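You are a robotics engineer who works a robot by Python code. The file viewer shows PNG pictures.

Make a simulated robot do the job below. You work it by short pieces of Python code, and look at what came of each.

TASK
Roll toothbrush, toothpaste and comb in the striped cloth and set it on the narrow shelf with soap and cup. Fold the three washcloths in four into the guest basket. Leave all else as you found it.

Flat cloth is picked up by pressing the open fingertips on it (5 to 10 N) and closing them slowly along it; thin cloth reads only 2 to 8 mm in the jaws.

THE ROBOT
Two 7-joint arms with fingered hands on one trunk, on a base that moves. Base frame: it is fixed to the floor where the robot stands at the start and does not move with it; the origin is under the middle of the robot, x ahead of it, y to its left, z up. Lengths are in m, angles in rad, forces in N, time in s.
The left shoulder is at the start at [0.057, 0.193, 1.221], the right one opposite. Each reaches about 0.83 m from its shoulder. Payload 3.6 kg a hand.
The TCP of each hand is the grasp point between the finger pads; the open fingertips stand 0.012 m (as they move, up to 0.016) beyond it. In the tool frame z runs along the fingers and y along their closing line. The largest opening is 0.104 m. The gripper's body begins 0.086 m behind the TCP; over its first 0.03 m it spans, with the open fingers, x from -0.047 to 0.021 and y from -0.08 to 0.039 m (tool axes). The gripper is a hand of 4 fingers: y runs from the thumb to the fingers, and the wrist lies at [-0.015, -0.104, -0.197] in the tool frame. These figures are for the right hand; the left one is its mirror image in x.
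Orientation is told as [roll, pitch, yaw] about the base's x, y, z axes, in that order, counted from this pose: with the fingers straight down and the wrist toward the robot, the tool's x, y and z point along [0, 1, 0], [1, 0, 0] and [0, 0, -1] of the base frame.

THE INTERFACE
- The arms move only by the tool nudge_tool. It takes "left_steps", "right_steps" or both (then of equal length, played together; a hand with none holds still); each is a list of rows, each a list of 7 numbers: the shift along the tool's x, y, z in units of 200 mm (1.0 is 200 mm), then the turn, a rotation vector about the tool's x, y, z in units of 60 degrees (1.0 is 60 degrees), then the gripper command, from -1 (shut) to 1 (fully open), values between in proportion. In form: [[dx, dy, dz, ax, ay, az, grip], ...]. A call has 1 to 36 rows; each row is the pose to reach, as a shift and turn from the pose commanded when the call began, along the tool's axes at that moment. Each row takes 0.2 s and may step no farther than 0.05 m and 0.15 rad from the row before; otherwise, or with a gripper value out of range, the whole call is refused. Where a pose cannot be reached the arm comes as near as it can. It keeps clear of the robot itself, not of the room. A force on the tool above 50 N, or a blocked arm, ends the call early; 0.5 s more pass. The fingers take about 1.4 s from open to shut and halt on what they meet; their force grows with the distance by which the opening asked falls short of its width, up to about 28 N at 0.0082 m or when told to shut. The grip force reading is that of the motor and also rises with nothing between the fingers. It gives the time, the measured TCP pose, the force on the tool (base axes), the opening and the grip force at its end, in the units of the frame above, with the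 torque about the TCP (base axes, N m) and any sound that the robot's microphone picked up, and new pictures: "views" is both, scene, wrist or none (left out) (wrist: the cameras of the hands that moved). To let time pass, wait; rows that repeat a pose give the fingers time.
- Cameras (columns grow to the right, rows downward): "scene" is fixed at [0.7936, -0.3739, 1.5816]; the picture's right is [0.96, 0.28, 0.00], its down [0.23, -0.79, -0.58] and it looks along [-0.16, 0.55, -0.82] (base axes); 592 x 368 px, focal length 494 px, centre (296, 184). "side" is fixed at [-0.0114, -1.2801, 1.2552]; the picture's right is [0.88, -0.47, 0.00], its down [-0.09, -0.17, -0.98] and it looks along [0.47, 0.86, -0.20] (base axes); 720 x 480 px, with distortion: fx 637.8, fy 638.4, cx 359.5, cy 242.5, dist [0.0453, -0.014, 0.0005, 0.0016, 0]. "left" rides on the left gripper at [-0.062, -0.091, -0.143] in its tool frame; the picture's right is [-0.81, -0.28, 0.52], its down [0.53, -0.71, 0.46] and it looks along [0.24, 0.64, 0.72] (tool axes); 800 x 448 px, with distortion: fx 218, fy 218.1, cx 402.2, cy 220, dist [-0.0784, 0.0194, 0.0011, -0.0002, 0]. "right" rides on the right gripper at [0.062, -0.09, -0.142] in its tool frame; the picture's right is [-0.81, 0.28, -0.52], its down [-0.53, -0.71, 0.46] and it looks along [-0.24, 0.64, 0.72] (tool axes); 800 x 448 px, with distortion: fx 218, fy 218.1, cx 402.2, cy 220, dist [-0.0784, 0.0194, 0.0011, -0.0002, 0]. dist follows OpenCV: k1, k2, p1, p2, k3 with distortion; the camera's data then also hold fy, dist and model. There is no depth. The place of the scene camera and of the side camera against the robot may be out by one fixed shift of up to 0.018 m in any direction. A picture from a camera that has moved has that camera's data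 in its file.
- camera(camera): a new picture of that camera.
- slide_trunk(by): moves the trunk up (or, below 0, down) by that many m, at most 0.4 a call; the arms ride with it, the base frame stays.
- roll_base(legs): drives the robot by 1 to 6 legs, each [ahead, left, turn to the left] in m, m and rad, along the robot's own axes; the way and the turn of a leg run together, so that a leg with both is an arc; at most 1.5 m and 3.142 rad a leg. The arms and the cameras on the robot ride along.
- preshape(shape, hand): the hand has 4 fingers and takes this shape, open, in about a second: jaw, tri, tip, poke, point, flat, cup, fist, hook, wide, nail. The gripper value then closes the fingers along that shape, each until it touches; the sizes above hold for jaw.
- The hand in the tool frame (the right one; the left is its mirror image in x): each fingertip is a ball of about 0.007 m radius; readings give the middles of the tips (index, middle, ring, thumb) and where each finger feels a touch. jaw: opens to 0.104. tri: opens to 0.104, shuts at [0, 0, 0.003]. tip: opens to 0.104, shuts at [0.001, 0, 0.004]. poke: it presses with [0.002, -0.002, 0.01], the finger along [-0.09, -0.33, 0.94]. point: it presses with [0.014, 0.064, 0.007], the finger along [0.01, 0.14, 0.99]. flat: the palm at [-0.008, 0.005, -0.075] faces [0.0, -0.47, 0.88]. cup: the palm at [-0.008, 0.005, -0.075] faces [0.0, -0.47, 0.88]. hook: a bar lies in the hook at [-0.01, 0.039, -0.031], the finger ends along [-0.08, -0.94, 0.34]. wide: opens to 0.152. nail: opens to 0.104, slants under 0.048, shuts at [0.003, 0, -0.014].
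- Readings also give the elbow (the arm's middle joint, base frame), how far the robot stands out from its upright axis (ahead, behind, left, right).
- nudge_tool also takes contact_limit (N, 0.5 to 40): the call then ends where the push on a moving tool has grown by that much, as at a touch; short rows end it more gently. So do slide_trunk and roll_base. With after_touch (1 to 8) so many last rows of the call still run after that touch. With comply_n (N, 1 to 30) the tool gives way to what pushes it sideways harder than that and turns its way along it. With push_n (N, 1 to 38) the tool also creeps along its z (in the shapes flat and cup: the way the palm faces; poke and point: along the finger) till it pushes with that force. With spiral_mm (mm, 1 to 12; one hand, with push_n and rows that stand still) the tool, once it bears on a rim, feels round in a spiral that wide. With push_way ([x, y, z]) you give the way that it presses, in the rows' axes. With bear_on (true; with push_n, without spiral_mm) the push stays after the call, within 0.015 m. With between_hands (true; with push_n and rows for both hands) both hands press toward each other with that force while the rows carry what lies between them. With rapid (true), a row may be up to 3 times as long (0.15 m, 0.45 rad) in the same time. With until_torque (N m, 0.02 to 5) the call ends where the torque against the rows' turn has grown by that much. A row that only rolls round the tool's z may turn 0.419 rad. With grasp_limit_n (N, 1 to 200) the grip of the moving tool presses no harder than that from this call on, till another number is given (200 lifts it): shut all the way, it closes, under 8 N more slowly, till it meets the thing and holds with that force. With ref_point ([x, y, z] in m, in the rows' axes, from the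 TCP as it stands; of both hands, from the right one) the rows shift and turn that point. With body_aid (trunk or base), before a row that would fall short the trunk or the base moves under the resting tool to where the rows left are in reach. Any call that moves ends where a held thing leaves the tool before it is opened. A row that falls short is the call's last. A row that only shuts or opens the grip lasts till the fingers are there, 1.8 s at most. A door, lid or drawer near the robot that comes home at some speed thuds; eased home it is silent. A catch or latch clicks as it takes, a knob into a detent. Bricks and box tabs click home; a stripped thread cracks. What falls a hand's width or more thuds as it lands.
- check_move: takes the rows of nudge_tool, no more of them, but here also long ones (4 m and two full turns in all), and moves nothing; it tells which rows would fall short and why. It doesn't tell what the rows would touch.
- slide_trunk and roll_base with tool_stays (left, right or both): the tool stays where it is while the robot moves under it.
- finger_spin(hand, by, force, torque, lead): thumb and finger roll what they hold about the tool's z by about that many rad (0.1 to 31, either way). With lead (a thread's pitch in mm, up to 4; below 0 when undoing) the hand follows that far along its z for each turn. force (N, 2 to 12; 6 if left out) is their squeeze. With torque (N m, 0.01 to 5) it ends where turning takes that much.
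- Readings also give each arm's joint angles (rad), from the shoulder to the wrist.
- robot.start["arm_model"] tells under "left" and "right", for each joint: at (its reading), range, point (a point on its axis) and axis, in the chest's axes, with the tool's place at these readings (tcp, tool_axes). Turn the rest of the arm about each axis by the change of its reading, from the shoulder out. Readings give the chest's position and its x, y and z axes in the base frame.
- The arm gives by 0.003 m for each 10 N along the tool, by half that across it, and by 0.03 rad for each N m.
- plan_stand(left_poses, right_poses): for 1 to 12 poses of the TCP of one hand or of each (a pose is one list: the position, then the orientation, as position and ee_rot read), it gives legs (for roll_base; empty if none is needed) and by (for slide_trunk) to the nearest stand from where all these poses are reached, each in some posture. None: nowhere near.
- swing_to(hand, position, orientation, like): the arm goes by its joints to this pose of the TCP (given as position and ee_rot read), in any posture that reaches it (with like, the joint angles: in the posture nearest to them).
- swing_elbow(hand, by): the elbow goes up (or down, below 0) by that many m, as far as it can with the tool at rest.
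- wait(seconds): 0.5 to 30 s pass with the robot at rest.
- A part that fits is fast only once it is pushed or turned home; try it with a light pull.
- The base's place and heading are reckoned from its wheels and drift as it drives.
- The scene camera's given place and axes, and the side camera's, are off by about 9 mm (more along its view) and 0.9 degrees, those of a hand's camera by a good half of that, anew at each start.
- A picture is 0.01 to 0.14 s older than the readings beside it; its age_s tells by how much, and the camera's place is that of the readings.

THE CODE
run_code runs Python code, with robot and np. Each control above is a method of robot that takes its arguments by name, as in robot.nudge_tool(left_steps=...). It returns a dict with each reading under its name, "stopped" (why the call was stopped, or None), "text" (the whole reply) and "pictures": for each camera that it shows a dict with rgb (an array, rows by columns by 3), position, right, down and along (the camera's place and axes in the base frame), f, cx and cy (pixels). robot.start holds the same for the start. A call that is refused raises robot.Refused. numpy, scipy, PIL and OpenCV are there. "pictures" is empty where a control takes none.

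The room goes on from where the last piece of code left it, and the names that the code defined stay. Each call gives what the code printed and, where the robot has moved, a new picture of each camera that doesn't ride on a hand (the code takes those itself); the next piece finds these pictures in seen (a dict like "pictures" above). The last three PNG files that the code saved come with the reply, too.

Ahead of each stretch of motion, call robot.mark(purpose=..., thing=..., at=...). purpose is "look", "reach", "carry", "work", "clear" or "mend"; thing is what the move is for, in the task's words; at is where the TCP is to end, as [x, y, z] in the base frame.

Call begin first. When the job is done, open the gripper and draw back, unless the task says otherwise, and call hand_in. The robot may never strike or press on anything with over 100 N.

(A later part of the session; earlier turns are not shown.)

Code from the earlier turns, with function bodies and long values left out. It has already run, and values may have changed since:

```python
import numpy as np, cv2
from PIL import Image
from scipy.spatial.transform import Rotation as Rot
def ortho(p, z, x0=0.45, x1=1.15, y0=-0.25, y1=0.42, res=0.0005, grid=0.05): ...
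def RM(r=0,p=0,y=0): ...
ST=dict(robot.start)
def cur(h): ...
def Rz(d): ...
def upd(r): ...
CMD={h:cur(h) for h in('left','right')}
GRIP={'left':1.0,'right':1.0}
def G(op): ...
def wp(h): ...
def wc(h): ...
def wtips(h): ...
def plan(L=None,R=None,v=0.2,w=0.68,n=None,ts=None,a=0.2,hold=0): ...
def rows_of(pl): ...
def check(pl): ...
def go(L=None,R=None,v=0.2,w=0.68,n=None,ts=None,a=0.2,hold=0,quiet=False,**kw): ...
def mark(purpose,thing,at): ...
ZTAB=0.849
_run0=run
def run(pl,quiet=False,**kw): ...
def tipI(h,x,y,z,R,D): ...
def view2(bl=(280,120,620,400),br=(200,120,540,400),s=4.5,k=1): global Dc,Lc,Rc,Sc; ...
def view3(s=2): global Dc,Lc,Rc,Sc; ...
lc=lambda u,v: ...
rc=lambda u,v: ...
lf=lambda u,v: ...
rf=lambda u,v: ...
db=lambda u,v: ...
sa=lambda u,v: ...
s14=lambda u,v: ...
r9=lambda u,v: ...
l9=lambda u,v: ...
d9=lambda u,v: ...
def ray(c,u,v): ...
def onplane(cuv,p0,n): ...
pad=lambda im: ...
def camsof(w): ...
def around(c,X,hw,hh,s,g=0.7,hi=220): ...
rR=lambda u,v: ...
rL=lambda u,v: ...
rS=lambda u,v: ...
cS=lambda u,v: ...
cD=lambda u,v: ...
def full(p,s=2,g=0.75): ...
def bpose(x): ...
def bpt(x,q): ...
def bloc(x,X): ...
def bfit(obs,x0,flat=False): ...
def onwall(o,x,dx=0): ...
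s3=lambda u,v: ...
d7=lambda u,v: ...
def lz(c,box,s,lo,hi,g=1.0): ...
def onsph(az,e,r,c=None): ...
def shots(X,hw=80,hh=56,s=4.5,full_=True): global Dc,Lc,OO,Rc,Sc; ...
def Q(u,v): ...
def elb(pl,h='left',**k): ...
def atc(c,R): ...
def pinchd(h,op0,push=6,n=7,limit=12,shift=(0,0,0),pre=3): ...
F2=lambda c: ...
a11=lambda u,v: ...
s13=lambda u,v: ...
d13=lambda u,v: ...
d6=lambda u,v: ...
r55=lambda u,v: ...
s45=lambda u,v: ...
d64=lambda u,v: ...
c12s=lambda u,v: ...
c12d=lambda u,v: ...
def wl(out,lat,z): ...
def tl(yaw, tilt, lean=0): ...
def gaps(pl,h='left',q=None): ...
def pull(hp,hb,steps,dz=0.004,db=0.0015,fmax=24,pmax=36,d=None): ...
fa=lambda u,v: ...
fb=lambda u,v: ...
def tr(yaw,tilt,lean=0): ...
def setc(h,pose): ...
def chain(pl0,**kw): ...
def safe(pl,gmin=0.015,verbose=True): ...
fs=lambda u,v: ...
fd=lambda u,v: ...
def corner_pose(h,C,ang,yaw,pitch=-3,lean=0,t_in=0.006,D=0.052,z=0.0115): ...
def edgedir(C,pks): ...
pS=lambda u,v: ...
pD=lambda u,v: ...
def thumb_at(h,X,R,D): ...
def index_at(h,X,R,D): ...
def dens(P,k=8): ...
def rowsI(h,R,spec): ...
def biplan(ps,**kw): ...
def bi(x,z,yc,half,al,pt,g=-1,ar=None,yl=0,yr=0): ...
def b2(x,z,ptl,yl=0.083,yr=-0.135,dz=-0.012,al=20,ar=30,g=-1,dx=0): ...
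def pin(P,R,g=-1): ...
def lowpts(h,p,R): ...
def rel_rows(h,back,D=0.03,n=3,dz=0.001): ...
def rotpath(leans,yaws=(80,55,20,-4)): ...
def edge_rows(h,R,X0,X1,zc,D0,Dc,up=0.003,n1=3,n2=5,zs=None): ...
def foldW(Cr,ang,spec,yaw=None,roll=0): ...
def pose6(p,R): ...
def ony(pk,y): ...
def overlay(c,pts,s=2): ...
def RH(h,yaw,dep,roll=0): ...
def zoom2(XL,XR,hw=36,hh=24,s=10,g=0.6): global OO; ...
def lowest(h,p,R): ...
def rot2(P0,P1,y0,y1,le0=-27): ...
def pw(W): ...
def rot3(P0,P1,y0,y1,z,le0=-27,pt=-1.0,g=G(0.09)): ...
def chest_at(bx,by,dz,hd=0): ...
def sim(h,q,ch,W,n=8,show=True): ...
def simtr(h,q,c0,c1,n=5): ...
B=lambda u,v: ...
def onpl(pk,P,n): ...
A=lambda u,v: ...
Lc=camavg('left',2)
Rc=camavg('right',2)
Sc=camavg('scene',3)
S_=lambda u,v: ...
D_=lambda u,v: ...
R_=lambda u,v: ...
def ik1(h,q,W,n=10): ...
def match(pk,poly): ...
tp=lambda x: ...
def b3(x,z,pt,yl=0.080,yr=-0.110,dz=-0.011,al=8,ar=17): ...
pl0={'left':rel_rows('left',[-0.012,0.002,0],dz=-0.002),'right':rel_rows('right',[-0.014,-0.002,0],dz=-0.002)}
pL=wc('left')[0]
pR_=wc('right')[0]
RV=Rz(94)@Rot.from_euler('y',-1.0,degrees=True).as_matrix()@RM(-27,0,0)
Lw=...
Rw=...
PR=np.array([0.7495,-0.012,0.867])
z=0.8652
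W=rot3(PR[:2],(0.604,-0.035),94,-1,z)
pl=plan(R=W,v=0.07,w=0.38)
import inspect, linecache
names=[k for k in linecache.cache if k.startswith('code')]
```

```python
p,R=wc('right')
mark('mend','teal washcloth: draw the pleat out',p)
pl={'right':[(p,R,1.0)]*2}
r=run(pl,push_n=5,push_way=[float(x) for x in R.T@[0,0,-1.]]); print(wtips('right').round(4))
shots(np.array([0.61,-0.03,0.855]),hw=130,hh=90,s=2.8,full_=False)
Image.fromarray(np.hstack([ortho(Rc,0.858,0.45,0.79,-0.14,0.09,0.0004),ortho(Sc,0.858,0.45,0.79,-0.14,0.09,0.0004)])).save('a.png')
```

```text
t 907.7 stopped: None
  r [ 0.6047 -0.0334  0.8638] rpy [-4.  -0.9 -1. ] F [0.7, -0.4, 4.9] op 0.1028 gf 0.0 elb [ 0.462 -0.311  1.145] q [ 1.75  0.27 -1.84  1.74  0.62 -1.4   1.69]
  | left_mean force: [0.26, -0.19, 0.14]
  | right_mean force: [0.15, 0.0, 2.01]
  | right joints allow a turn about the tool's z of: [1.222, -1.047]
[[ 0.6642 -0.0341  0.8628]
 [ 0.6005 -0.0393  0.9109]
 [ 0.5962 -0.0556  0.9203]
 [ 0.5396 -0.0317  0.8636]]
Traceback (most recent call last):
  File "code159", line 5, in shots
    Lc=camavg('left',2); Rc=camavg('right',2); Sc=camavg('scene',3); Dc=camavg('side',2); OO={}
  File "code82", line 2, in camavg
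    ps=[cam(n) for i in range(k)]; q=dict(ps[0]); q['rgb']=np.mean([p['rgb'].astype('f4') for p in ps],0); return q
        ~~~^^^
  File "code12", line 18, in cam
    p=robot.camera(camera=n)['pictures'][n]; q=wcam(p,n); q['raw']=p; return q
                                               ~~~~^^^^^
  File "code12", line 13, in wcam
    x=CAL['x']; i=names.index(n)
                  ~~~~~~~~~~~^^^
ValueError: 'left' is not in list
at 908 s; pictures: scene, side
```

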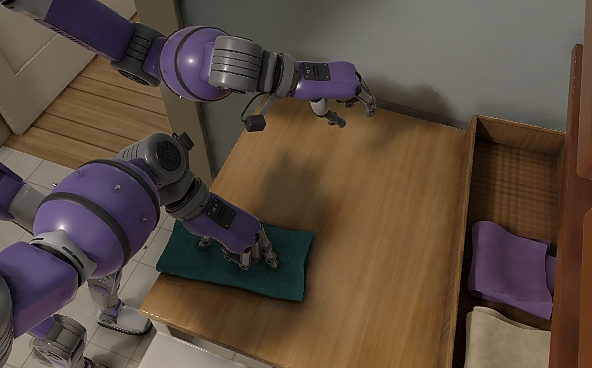

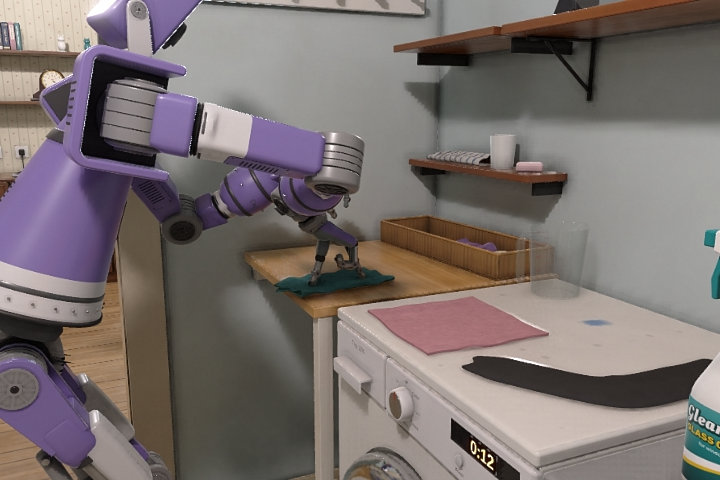

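```python
names=['scene','side','left','right']
shots(np.array([0.61,-0.03,0.855]),hw=130,hh=90,s=2.8,full_=False)
Image.fromarray(np.hstack([ortho(Rc,0.858,0.43,0.79,-0.14,0.09,0.0004),ortho(Sc,0.858,0.43,0.79,-0.14,0.09,0.0004)])).save('a.png')
allk=[k for k in linecache.cache if k.startswith('code')]
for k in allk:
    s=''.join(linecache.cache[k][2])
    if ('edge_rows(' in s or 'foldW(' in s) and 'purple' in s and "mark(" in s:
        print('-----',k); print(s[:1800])
```

```text
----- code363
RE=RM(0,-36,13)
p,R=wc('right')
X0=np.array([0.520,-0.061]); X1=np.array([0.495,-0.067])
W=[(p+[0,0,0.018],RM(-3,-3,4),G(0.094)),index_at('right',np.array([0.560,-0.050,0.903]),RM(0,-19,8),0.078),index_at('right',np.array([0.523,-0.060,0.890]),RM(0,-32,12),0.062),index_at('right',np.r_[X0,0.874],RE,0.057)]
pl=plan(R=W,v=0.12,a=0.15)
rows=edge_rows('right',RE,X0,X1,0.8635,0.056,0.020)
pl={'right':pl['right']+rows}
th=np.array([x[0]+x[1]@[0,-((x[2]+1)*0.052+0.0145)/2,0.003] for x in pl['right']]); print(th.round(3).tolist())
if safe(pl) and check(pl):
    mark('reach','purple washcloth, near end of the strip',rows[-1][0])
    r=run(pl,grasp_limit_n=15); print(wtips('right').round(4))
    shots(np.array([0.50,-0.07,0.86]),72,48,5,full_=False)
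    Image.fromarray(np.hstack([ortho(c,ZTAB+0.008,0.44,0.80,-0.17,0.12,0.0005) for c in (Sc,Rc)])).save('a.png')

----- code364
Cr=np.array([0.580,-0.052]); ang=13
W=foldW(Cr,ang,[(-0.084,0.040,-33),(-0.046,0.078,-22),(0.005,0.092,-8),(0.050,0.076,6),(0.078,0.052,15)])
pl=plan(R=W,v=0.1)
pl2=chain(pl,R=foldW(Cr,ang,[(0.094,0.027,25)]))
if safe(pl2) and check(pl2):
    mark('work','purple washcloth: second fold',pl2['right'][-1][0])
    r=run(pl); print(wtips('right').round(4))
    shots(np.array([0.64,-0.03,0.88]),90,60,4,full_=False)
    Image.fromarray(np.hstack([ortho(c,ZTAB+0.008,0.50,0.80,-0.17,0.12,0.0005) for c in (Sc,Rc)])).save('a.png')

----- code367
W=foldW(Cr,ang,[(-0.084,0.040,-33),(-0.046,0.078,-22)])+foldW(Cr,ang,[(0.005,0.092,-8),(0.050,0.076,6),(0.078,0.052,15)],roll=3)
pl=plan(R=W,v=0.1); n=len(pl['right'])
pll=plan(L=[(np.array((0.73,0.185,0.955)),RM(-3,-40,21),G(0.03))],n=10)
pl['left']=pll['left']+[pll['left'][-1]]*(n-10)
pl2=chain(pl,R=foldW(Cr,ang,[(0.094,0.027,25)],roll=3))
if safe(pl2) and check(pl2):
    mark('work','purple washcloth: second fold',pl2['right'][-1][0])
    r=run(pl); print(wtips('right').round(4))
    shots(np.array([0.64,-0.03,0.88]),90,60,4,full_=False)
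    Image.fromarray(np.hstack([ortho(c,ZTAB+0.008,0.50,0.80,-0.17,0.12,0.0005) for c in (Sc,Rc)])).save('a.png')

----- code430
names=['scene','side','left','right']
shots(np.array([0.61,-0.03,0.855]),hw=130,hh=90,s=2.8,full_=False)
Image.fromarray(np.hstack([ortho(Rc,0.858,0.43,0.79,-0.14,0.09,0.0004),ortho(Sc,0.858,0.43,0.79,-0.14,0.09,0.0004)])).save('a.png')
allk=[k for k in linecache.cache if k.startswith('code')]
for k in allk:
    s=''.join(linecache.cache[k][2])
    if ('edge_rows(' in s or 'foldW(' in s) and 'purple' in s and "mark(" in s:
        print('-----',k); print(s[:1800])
at 908 s; pictures: c.png, a.png
```

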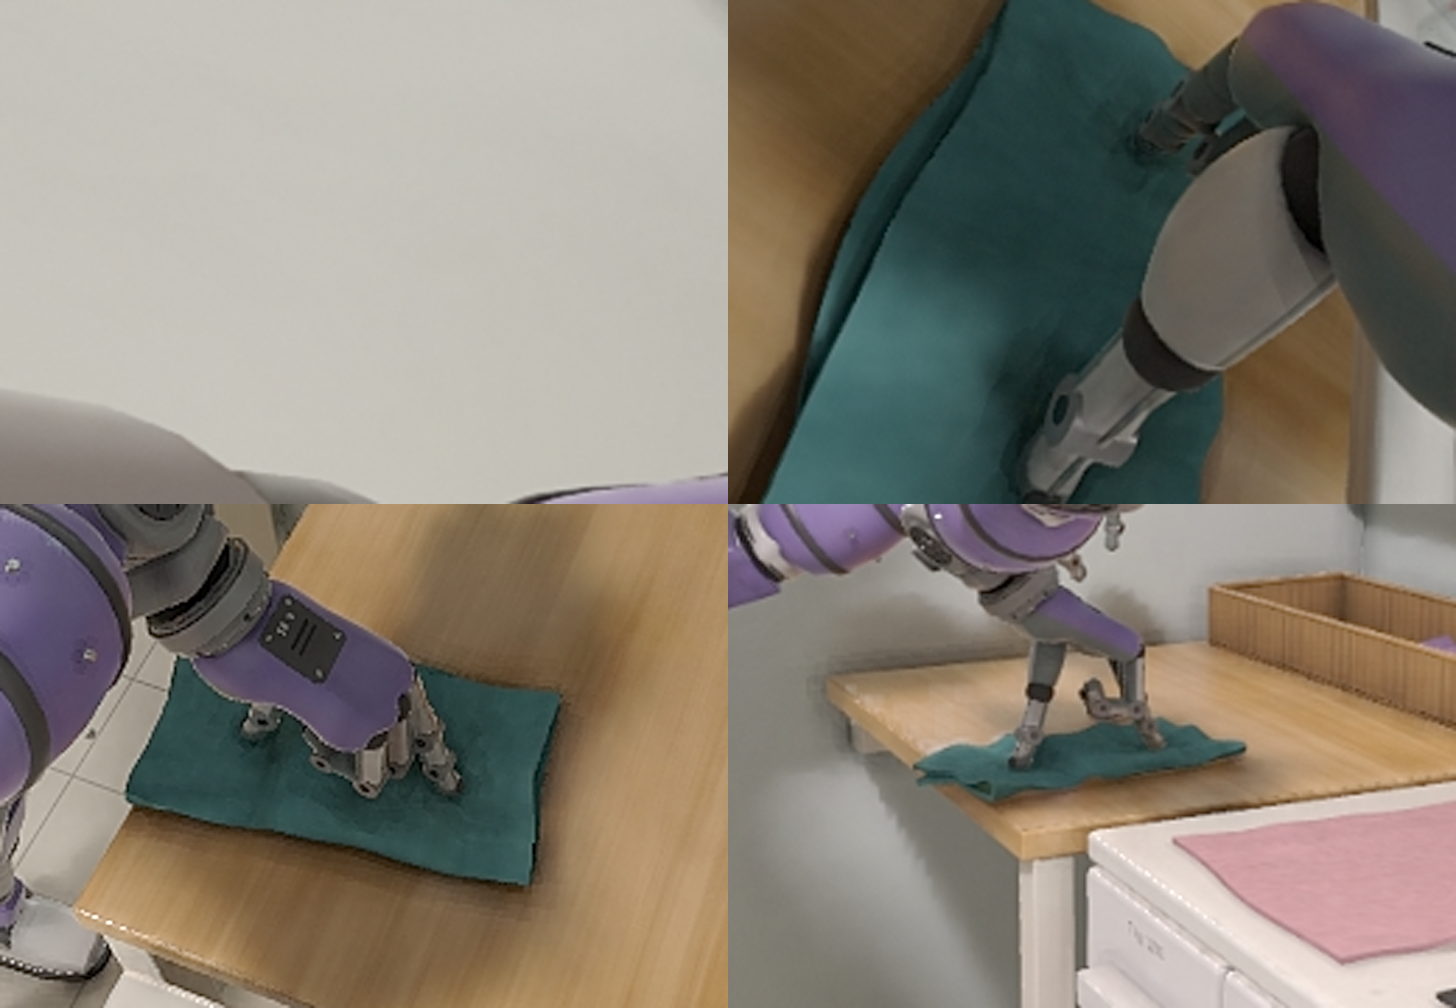

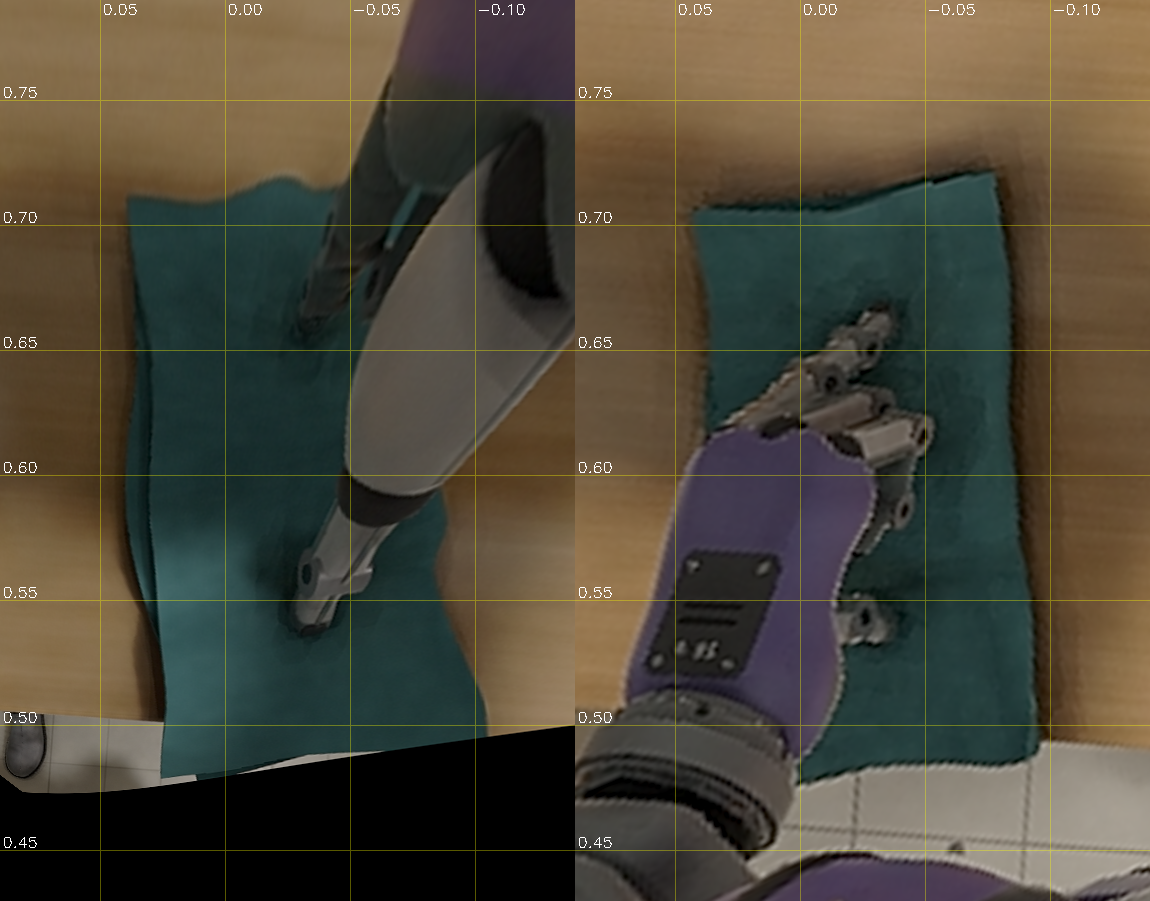

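```python
RE=RM(0,-36,5)
p,R=wc('right')
X0=np.array([0.514,-0.032]); X1=np.array([0.495,-0.0335])
W0=[(p+[-0.003,0,0.020],RM(-3,-3,0),1.0),index_at('right',np.array([0.605,-0.030,0.912]),RM(-1,-10,2),0.1185)]
pl0=plan(R=W0,v=0.13)
W=[index_at('right',np.array([0.552,-0.030,0.907]),RM(0,-22,4),0.078),index_at('right',np.array([0.518,-0.0315,0.891]),RM(0,-32,5),0.062),index_at('right',np.r_[X0,0.875],RE,0.057)]
pl=chain(pl0,R=W,v=0.12,a=0.15)
rows=edge_rows('right',RE,X0,X1,0.8635,0.056,0.020)
pl={'right':pl['right']+rows}
th=np.array([x[0]+x[1]@[0,-((x[2]+1)*0.052+0.0145)/2,0.003] for x in pl['right']]); print(th.round(3).tolist())
print(safe(pl), check(pl))
```

```text
[[0.544, -0.035, 0.867], [0.541, -0.036, 0.879], [0.527, -0.036, 0.887], [0.503, -0.036, 0.892], [0.488, -0.035, 0.892], [0.486, -0.036, 0.888], [0.481, -0.036, 0.881], [0.471, -0.037, 0.871], [0.466, -0.037, 0.856], [0.468, -0.037, 0.842], [0.468, -0.037, 0.837], [0.468, -0.037, 0.832], [0.468, -0.037, 0.83], [0.465, -0.037, 0.83], [0.461, -0.038, 0.83], [0.461, -0.038, 0.833], [0.462, -0.038, 0.837], [0.464, -0.037, 0.84], [0.469, -0.037, 0.845], [0.474, -0.037, 0.85], [0.478, -0.036, 0.856], [0.481, -0.036, 0.857], [0.481, -0.036, 0.857]]
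rows 23 handgap mm [ 56  54  62  80  94 110 125 140 156 166 169 173 175 176 179 179 179 178
 174 171 167 167 167]
  right err 0.0001 q4 1.77..2.22 q6 -2.01..-1.41 elbow end [ 0.439 -0.284  1.079] zmin 1.071 
  safe: True
check 23 rows: every row is in reach
True True
at 908 s; pictures: scene, side
```

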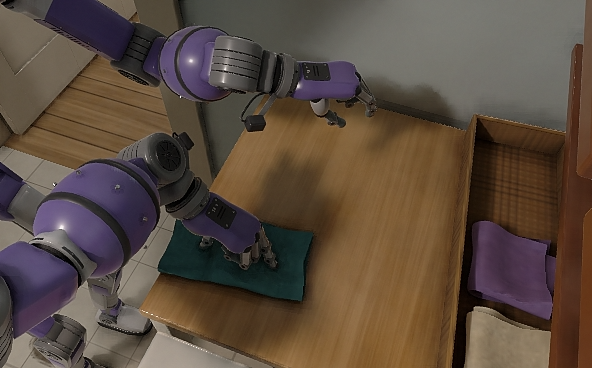

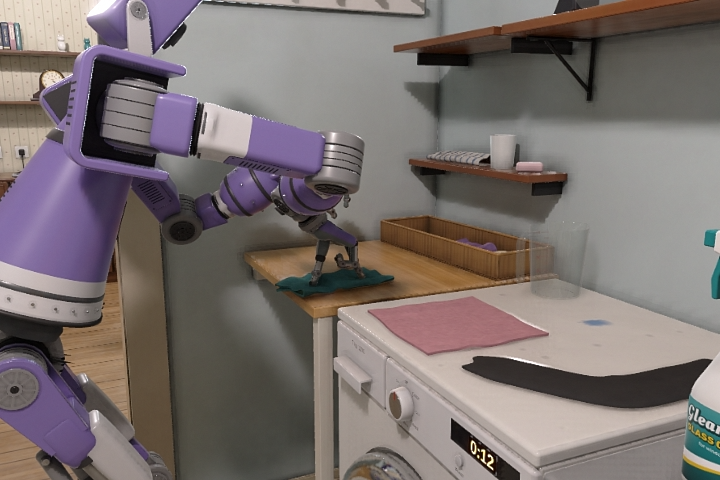

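```python
mark('reach','teal washcloth, near end of the strip',rows[-1][0])
r=run(pl0,quiet=True)
r=upd(robot.preshape(shape='tri',hand='right')); GRIP['right']=1.0; CMD['right']=cur('right')
pl=plan(R=W,v=0.12,a=0.15)
pl={'right':pl['right']+rows}
if safe(pl) and check(pl):
    r=run(pl,grasp_limit_n=15); print(wtips('right').round(4))
    shots(np.array([0.50,-0.035,0.86]),72,48,5,full_=False)
    Image.fromarray(np.hstack([ortho(c,ZTAB+0.008,0.44,0.80,-0.17,0.12,0.0005) for c in (Sc,Rc)])).save('a.png')
```

```text
rows 18 handgap mm [109 125 140 156 166 169 173 175 176 179 179 179 178 174 171 167 167 167]
  right err 0.0001 q4 2.08..2.23 q6 -2.01..-1.67 elbow end [ 0.438 -0.288  1.073] zmin 1.065 
  safe: True
check 18 rows: every row is in reach
t 915.3 stopped: None
  r [ 0.4861 -0.0365  0.8642] rpy [ -0.  -36.2   5.2] F [0.8, 0.4, 1.9] op 0.007 gf 14.9 elb [ 0.378 -0.339  1.011] q [ 1.23  0.37 -1.96  2.13 -0.6  -1.82  1.75]
  | left_mean force: [-0.06, -0.06, -0.11]
  | right_mean force: [0.65, -0.15, 1.64]
  | right joints allow a turn about the tool's z of: [1.571, -2.269]
[[ 0.4943 -0.0267  0.8655]
 [ 0.4967 -0.0431  0.8672]
 [ 0.446  -0.0639  0.91  ]
 [ 0.48   -0.0361  0.857 ]]
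at 915 s; pictures: scene, side, c.png, a.png
```

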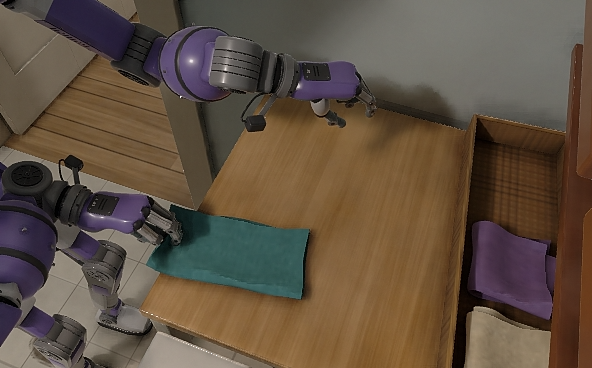

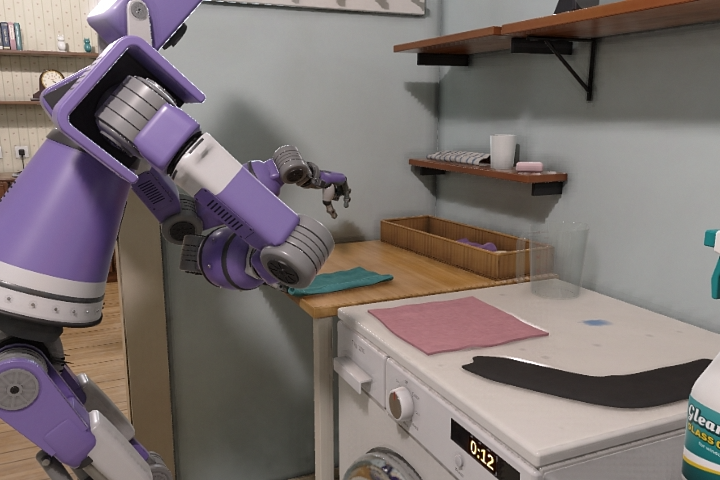

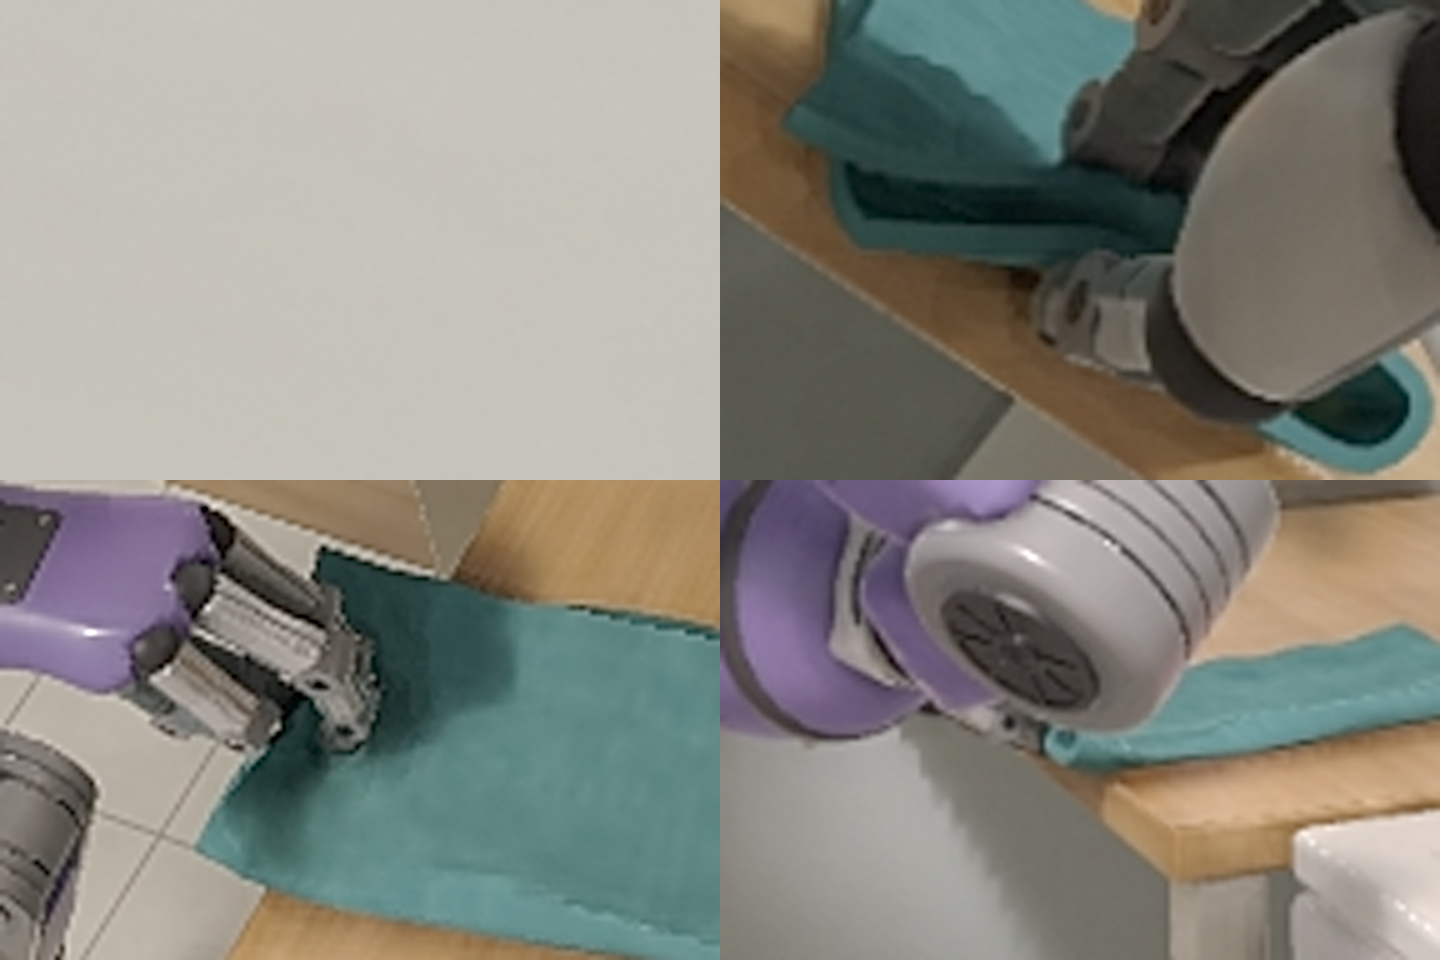

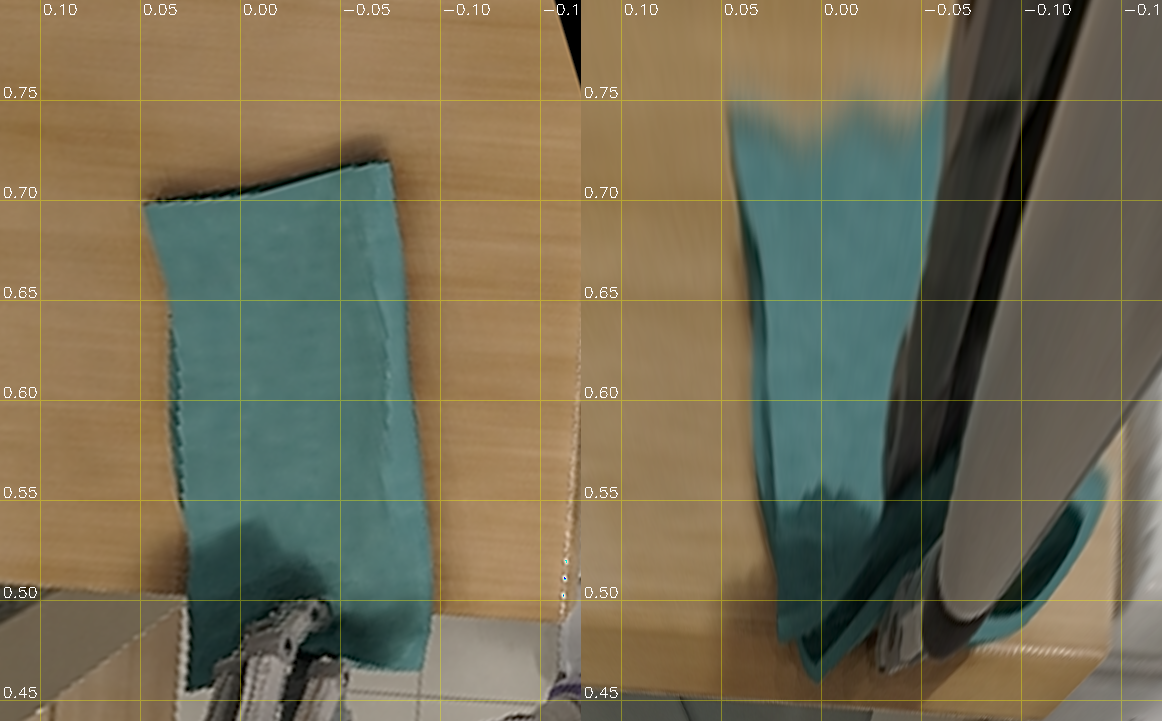

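```python
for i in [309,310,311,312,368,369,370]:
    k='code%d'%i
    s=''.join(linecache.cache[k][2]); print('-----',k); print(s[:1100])
Cr=np.array([0.586,-0.0265]); ang=6.5
W=foldW(Cr,ang,[(-0.086,0.040,-33),(-0.047,0.079,-22)])+foldW(Cr,ang,[(0.005,0.093,-8),(0.050,0.077,6),(0.079,0.052,15)],roll=3)
pl=plan(R=W,v=0.1); n=len(pl['right'])
pl2=chain(pl,R=foldW(Cr,ang,[(0.095,0.028,25)],roll=3))
print(safe(pl2))
pll=plan(L=[(np.array((0.73,0.195,0.955)),RM(-3,-40,21),G(0.03))],n=10)
pl['left']=pll['left']+[pll['left'][-1]]*(n-10)
pl2=chain(pl,R=foldW(Cr,ang,[(0.095,0.028,25)],roll=3))
print(safe(pl2),check(pl2))
```

```text
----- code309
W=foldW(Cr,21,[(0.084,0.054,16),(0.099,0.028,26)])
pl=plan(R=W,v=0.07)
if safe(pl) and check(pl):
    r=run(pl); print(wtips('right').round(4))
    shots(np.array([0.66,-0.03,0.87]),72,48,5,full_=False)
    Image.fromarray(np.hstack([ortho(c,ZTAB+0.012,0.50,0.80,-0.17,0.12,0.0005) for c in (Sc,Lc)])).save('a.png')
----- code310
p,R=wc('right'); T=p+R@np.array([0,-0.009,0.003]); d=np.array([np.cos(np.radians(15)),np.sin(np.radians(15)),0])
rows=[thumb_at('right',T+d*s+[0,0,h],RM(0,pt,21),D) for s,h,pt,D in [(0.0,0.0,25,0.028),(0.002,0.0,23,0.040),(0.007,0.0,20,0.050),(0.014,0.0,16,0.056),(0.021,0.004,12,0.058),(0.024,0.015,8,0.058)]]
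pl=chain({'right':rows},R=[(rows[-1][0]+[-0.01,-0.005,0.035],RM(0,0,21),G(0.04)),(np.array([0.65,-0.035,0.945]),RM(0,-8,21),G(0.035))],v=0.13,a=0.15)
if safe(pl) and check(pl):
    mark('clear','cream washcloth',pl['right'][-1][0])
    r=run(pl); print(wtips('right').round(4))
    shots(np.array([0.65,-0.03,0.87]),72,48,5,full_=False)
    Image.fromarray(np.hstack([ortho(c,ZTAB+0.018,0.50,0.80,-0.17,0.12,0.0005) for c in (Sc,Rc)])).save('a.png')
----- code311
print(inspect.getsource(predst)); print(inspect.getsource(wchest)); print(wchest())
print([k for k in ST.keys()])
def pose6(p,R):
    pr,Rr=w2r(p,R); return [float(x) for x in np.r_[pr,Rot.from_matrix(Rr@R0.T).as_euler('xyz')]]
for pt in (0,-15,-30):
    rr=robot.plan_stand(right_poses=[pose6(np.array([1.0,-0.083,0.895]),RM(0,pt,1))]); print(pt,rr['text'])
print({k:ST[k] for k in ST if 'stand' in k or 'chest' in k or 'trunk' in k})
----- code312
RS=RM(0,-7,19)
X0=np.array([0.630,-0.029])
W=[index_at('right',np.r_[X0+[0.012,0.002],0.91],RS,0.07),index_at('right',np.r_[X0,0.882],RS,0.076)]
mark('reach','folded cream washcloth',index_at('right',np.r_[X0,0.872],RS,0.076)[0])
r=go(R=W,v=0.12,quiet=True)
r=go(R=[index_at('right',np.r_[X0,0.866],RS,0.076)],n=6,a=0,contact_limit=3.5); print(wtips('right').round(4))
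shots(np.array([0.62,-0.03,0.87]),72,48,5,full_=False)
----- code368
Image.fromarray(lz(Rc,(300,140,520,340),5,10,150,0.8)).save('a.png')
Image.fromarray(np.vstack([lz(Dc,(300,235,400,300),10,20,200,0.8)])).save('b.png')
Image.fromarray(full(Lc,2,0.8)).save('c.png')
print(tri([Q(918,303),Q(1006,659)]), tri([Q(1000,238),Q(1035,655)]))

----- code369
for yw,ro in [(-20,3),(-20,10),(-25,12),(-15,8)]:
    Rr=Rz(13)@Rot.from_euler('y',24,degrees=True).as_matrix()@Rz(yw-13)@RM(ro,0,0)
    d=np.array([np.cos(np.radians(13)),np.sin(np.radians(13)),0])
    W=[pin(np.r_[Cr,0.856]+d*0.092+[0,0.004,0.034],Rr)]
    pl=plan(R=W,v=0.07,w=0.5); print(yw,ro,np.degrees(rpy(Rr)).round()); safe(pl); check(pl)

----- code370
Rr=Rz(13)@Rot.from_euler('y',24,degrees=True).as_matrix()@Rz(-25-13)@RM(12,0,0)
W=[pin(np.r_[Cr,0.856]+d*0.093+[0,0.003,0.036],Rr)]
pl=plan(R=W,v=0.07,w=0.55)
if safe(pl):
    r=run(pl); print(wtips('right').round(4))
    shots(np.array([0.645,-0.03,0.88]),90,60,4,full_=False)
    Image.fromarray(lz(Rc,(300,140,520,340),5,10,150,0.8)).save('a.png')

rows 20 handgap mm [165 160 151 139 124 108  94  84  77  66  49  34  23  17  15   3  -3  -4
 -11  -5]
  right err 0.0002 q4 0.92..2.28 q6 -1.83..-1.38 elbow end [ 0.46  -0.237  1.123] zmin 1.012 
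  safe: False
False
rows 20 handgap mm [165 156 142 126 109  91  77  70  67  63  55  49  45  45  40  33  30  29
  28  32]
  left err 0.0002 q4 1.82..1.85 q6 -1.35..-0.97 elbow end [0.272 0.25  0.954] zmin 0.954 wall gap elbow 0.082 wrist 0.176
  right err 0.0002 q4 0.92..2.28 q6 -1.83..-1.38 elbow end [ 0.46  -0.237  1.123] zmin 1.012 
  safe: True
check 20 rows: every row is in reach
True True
at 915 s; pictures: scene, side
```

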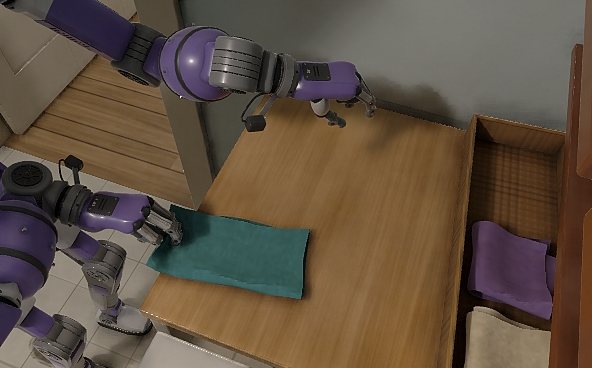

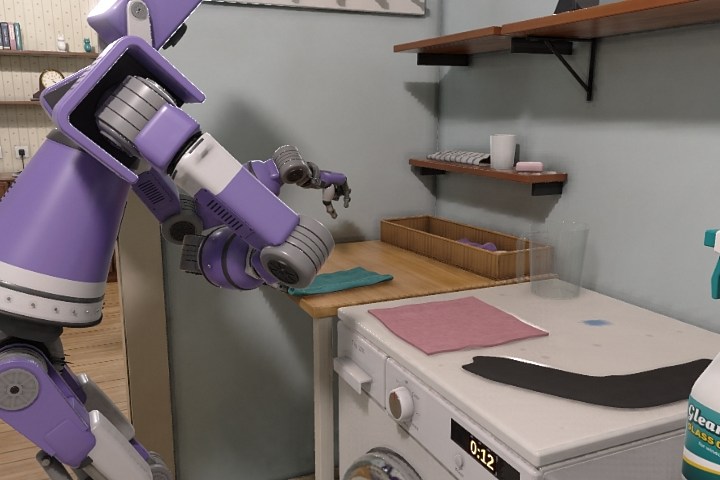

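```python
W=foldW(Cr,ang,[(-0.086,0.040,-33),(-0.047,0.079,-22)])+foldW(Cr,ang,[(0.005,0.093,-8),(0.050,0.077,6),(0.080,0.052,15),(0.095,0.029,25)],roll=3)
pl=plan(R=W,v=0.1); n=len(pl['right'])
pl['left']=pll['left']+[pll['left'][-1]]*(n-10)
if safe(pl) and check(pl):
    mark('work','teal washcloth: second fold',pl['right'][-1][0])
    r=run(pl); print(wtips('right').round(4))
    shots(np.array([0.65,-0.02,0.875]),80,54,4.5,full_=False)
    Image.fromarray(np.hstack([ortho(c,ZTAB+0.010,0.50,0.80,-0.17,0.12,0.0005) for c in (Sc,Rc)])).save('a.png')
```

```text
rows 21 handgap mm [165 157 144 129 113  95  80  71  67  65  57  50  45  45  40  31  28  29
  31  32  33]
  right err 0.0001 q4 0.92..2.28 q6 -1.83..-1.39 elbow end [ 0.46  -0.237  1.124] zmin 1.011 
  left err 0.0002 q4 1.82..1.85 q6 -1.35..-0.97 elbow end [0.272 0.25  0.954] zmin 0.954 wall gap elbow 0.082 wrist 0.176
  safe: True
check 21 rows: every row is in reach
t 920.2 stopped: None
  r [ 0.6831 -0.0154  0.8898] rpy [ 2.8 24.6  6.8] F [0.3, 0.4, 0.3] op 0.0017 gf 15.3 elb [ 0.458 -0.233  1.117] q [ 1.59  0.02 -1.2   0.92  0.94 -1.42  0.73]
  l [0.7311 0.195  0.9568] rpy [ -3.2 -39.9  20.9] F [1.1, 0.7, 0.5] op 0.0278 gf 0.1 elb [0.273 0.251 0.956] q [ 0.7   0.42 -0.34  1.85 -0.43 -0.97  0.93]
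  | left joints allow a turn about the tool's z of: [4.189, -1.222]
  | right joints allow a turn about the tool's z of: [0.698, -0.873]
[[ 0.686  -0.0053  0.8843]
 [ 0.6881 -0.0232  0.8845]
 [ 0.7097 -0.0407  0.9509]
 [ 0.6727 -0.015   0.8916]]
at 920 s; pictures: scene, side, c.png, a.png
```

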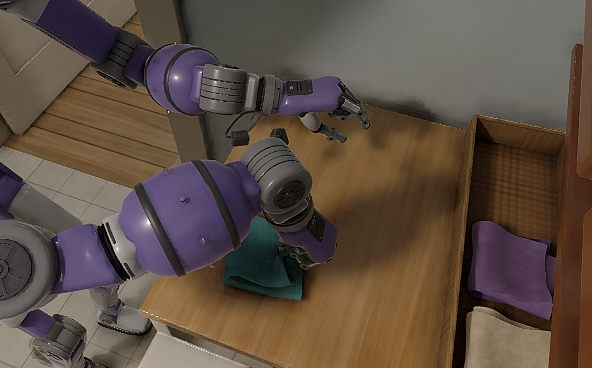

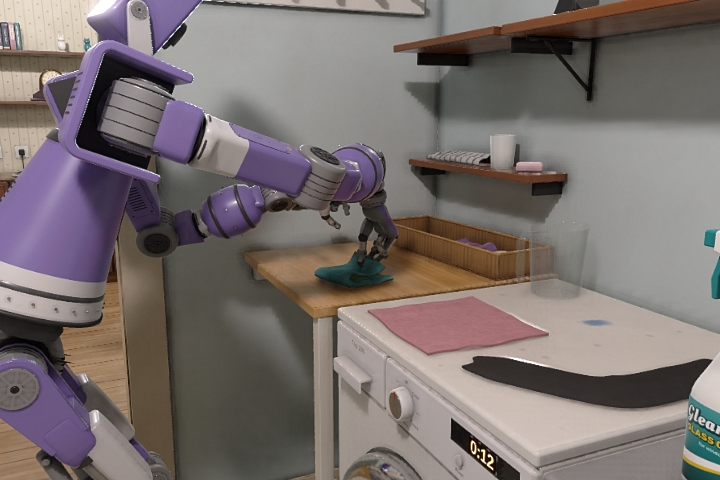

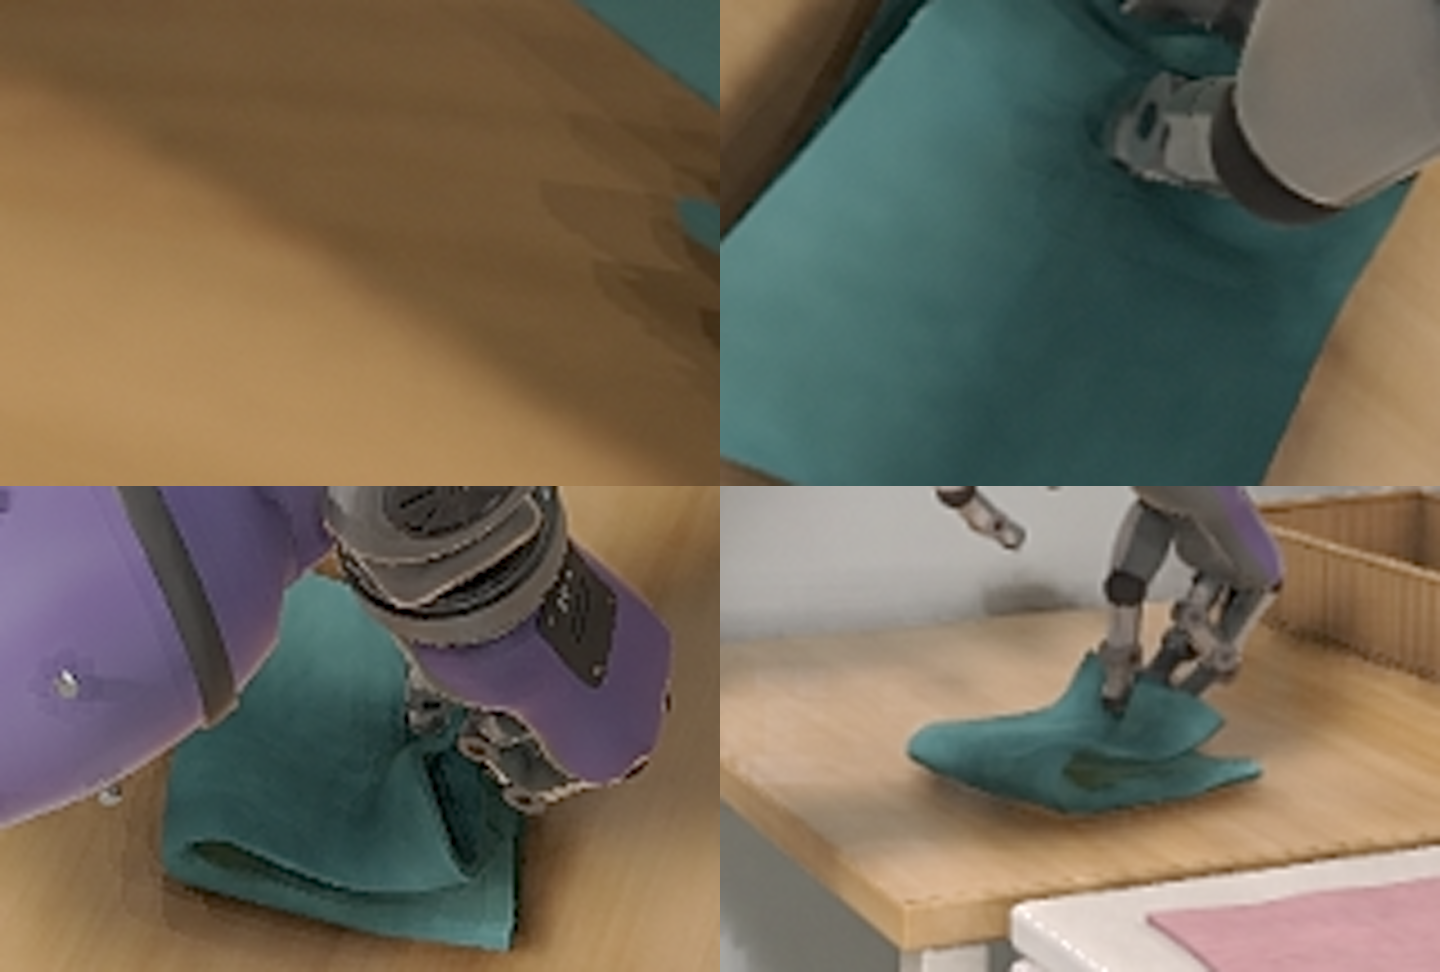

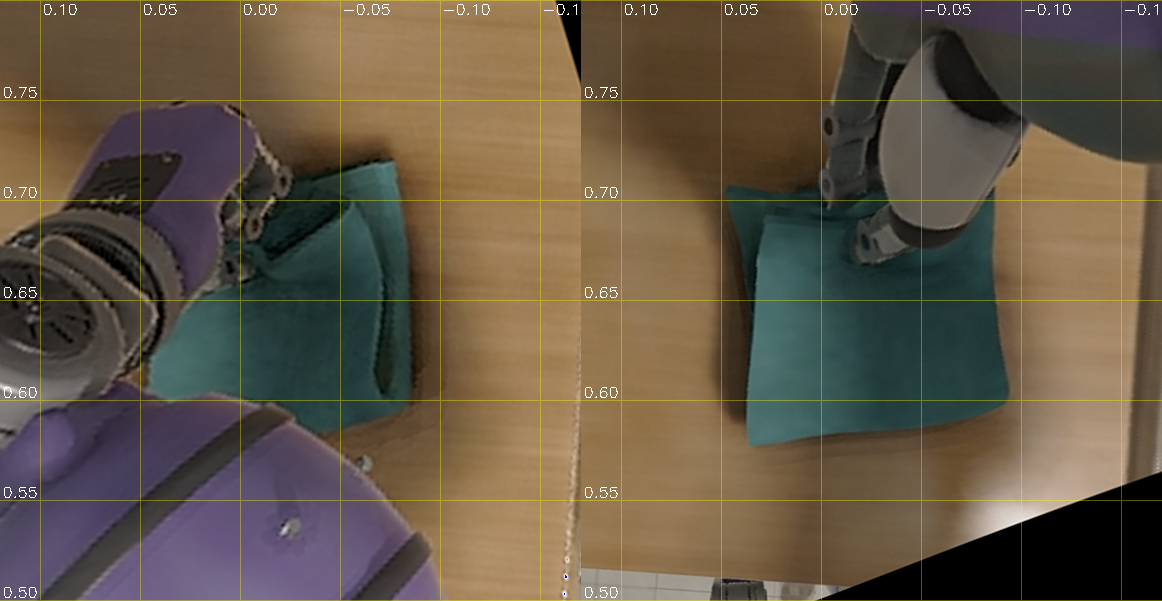

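```python
p,R=wc('right'); T=p+R@np.array([0,-0.009,0.003]); d=np.array([np.cos(np.radians(6)),np.sin(np.radians(6)),0])
rows=[thumb_at('right',T+d*s+[0,0,h],RM(ro,pt,7),D) for s,h,ro,pt,D in [(0.0,0.0,3,24,0.027),(0.002,0.0,3,22,0.039),(0.007,-0.002,4,19,0.050),(0.014,-0.004,5,15,0.056),(0.022,-0.004,6,11,0.058),(0.027,0.002,6,7,0.058),(0.027,0.016,7,3,0.056)]]
pl=chain({'right':rows},R=[(rows[-1][0]+[-0.012,-0.02,0.035],RM(9,-5,9),G(0.04)),(np.array([0.68,-0.12,0.965]),RM(10,-15,12),G(0.035))],v=0.14,a=0.15)
if safe(pl) and check(pl):
    mark('clear','teal washcloth',pl['right'][-1][0])
    r=run(pl); print(wtips('right').round(4))
    shots(np.array([0.645,-0.02,0.87]),72,48,5,full_=False)
    Image.fromarray(np.hstack([ortho(c,ZTAB+0.018,0.50,0.80,-0.17,0.12,0.0005) for c in (Sc,Rc)])).save('a.png')
```

```text
rows 15 handgap mm [ 31  31  32  31  32  30  32  36  48  62  77  97 120 146 157]
  right err 0.0002 q4 0.91..1.90 q6 -1.40..-1.02 elbow end [ 0.382 -0.438  1.094] zmin 1.091 
  safe: True
check 15 rows: every row is in reach
t 923.6 stopped: None
  r [ 0.6808 -0.1196  0.9652] rpy [  9.7 -15.   12.3] F [-0.1, -0.7, -0.6] op 0.036 gf 0.2 elb [ 0.387 -0.44   1.096] q [ 1.41  0.72 -1.18  1.9   0.54 -1.01  1.05]
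  | right joints allow a turn about the tool's z of: [2.269, -0.698]
[[ 0.7031 -0.1055  0.9692]
 [ 0.7072 -0.1214  0.9659]
 [ 0.6682 -0.1562  1.0123]
 [ 0.656  -0.1252  0.9566]]
at 924 s; pictures: scene, side, c.png, a.png
```

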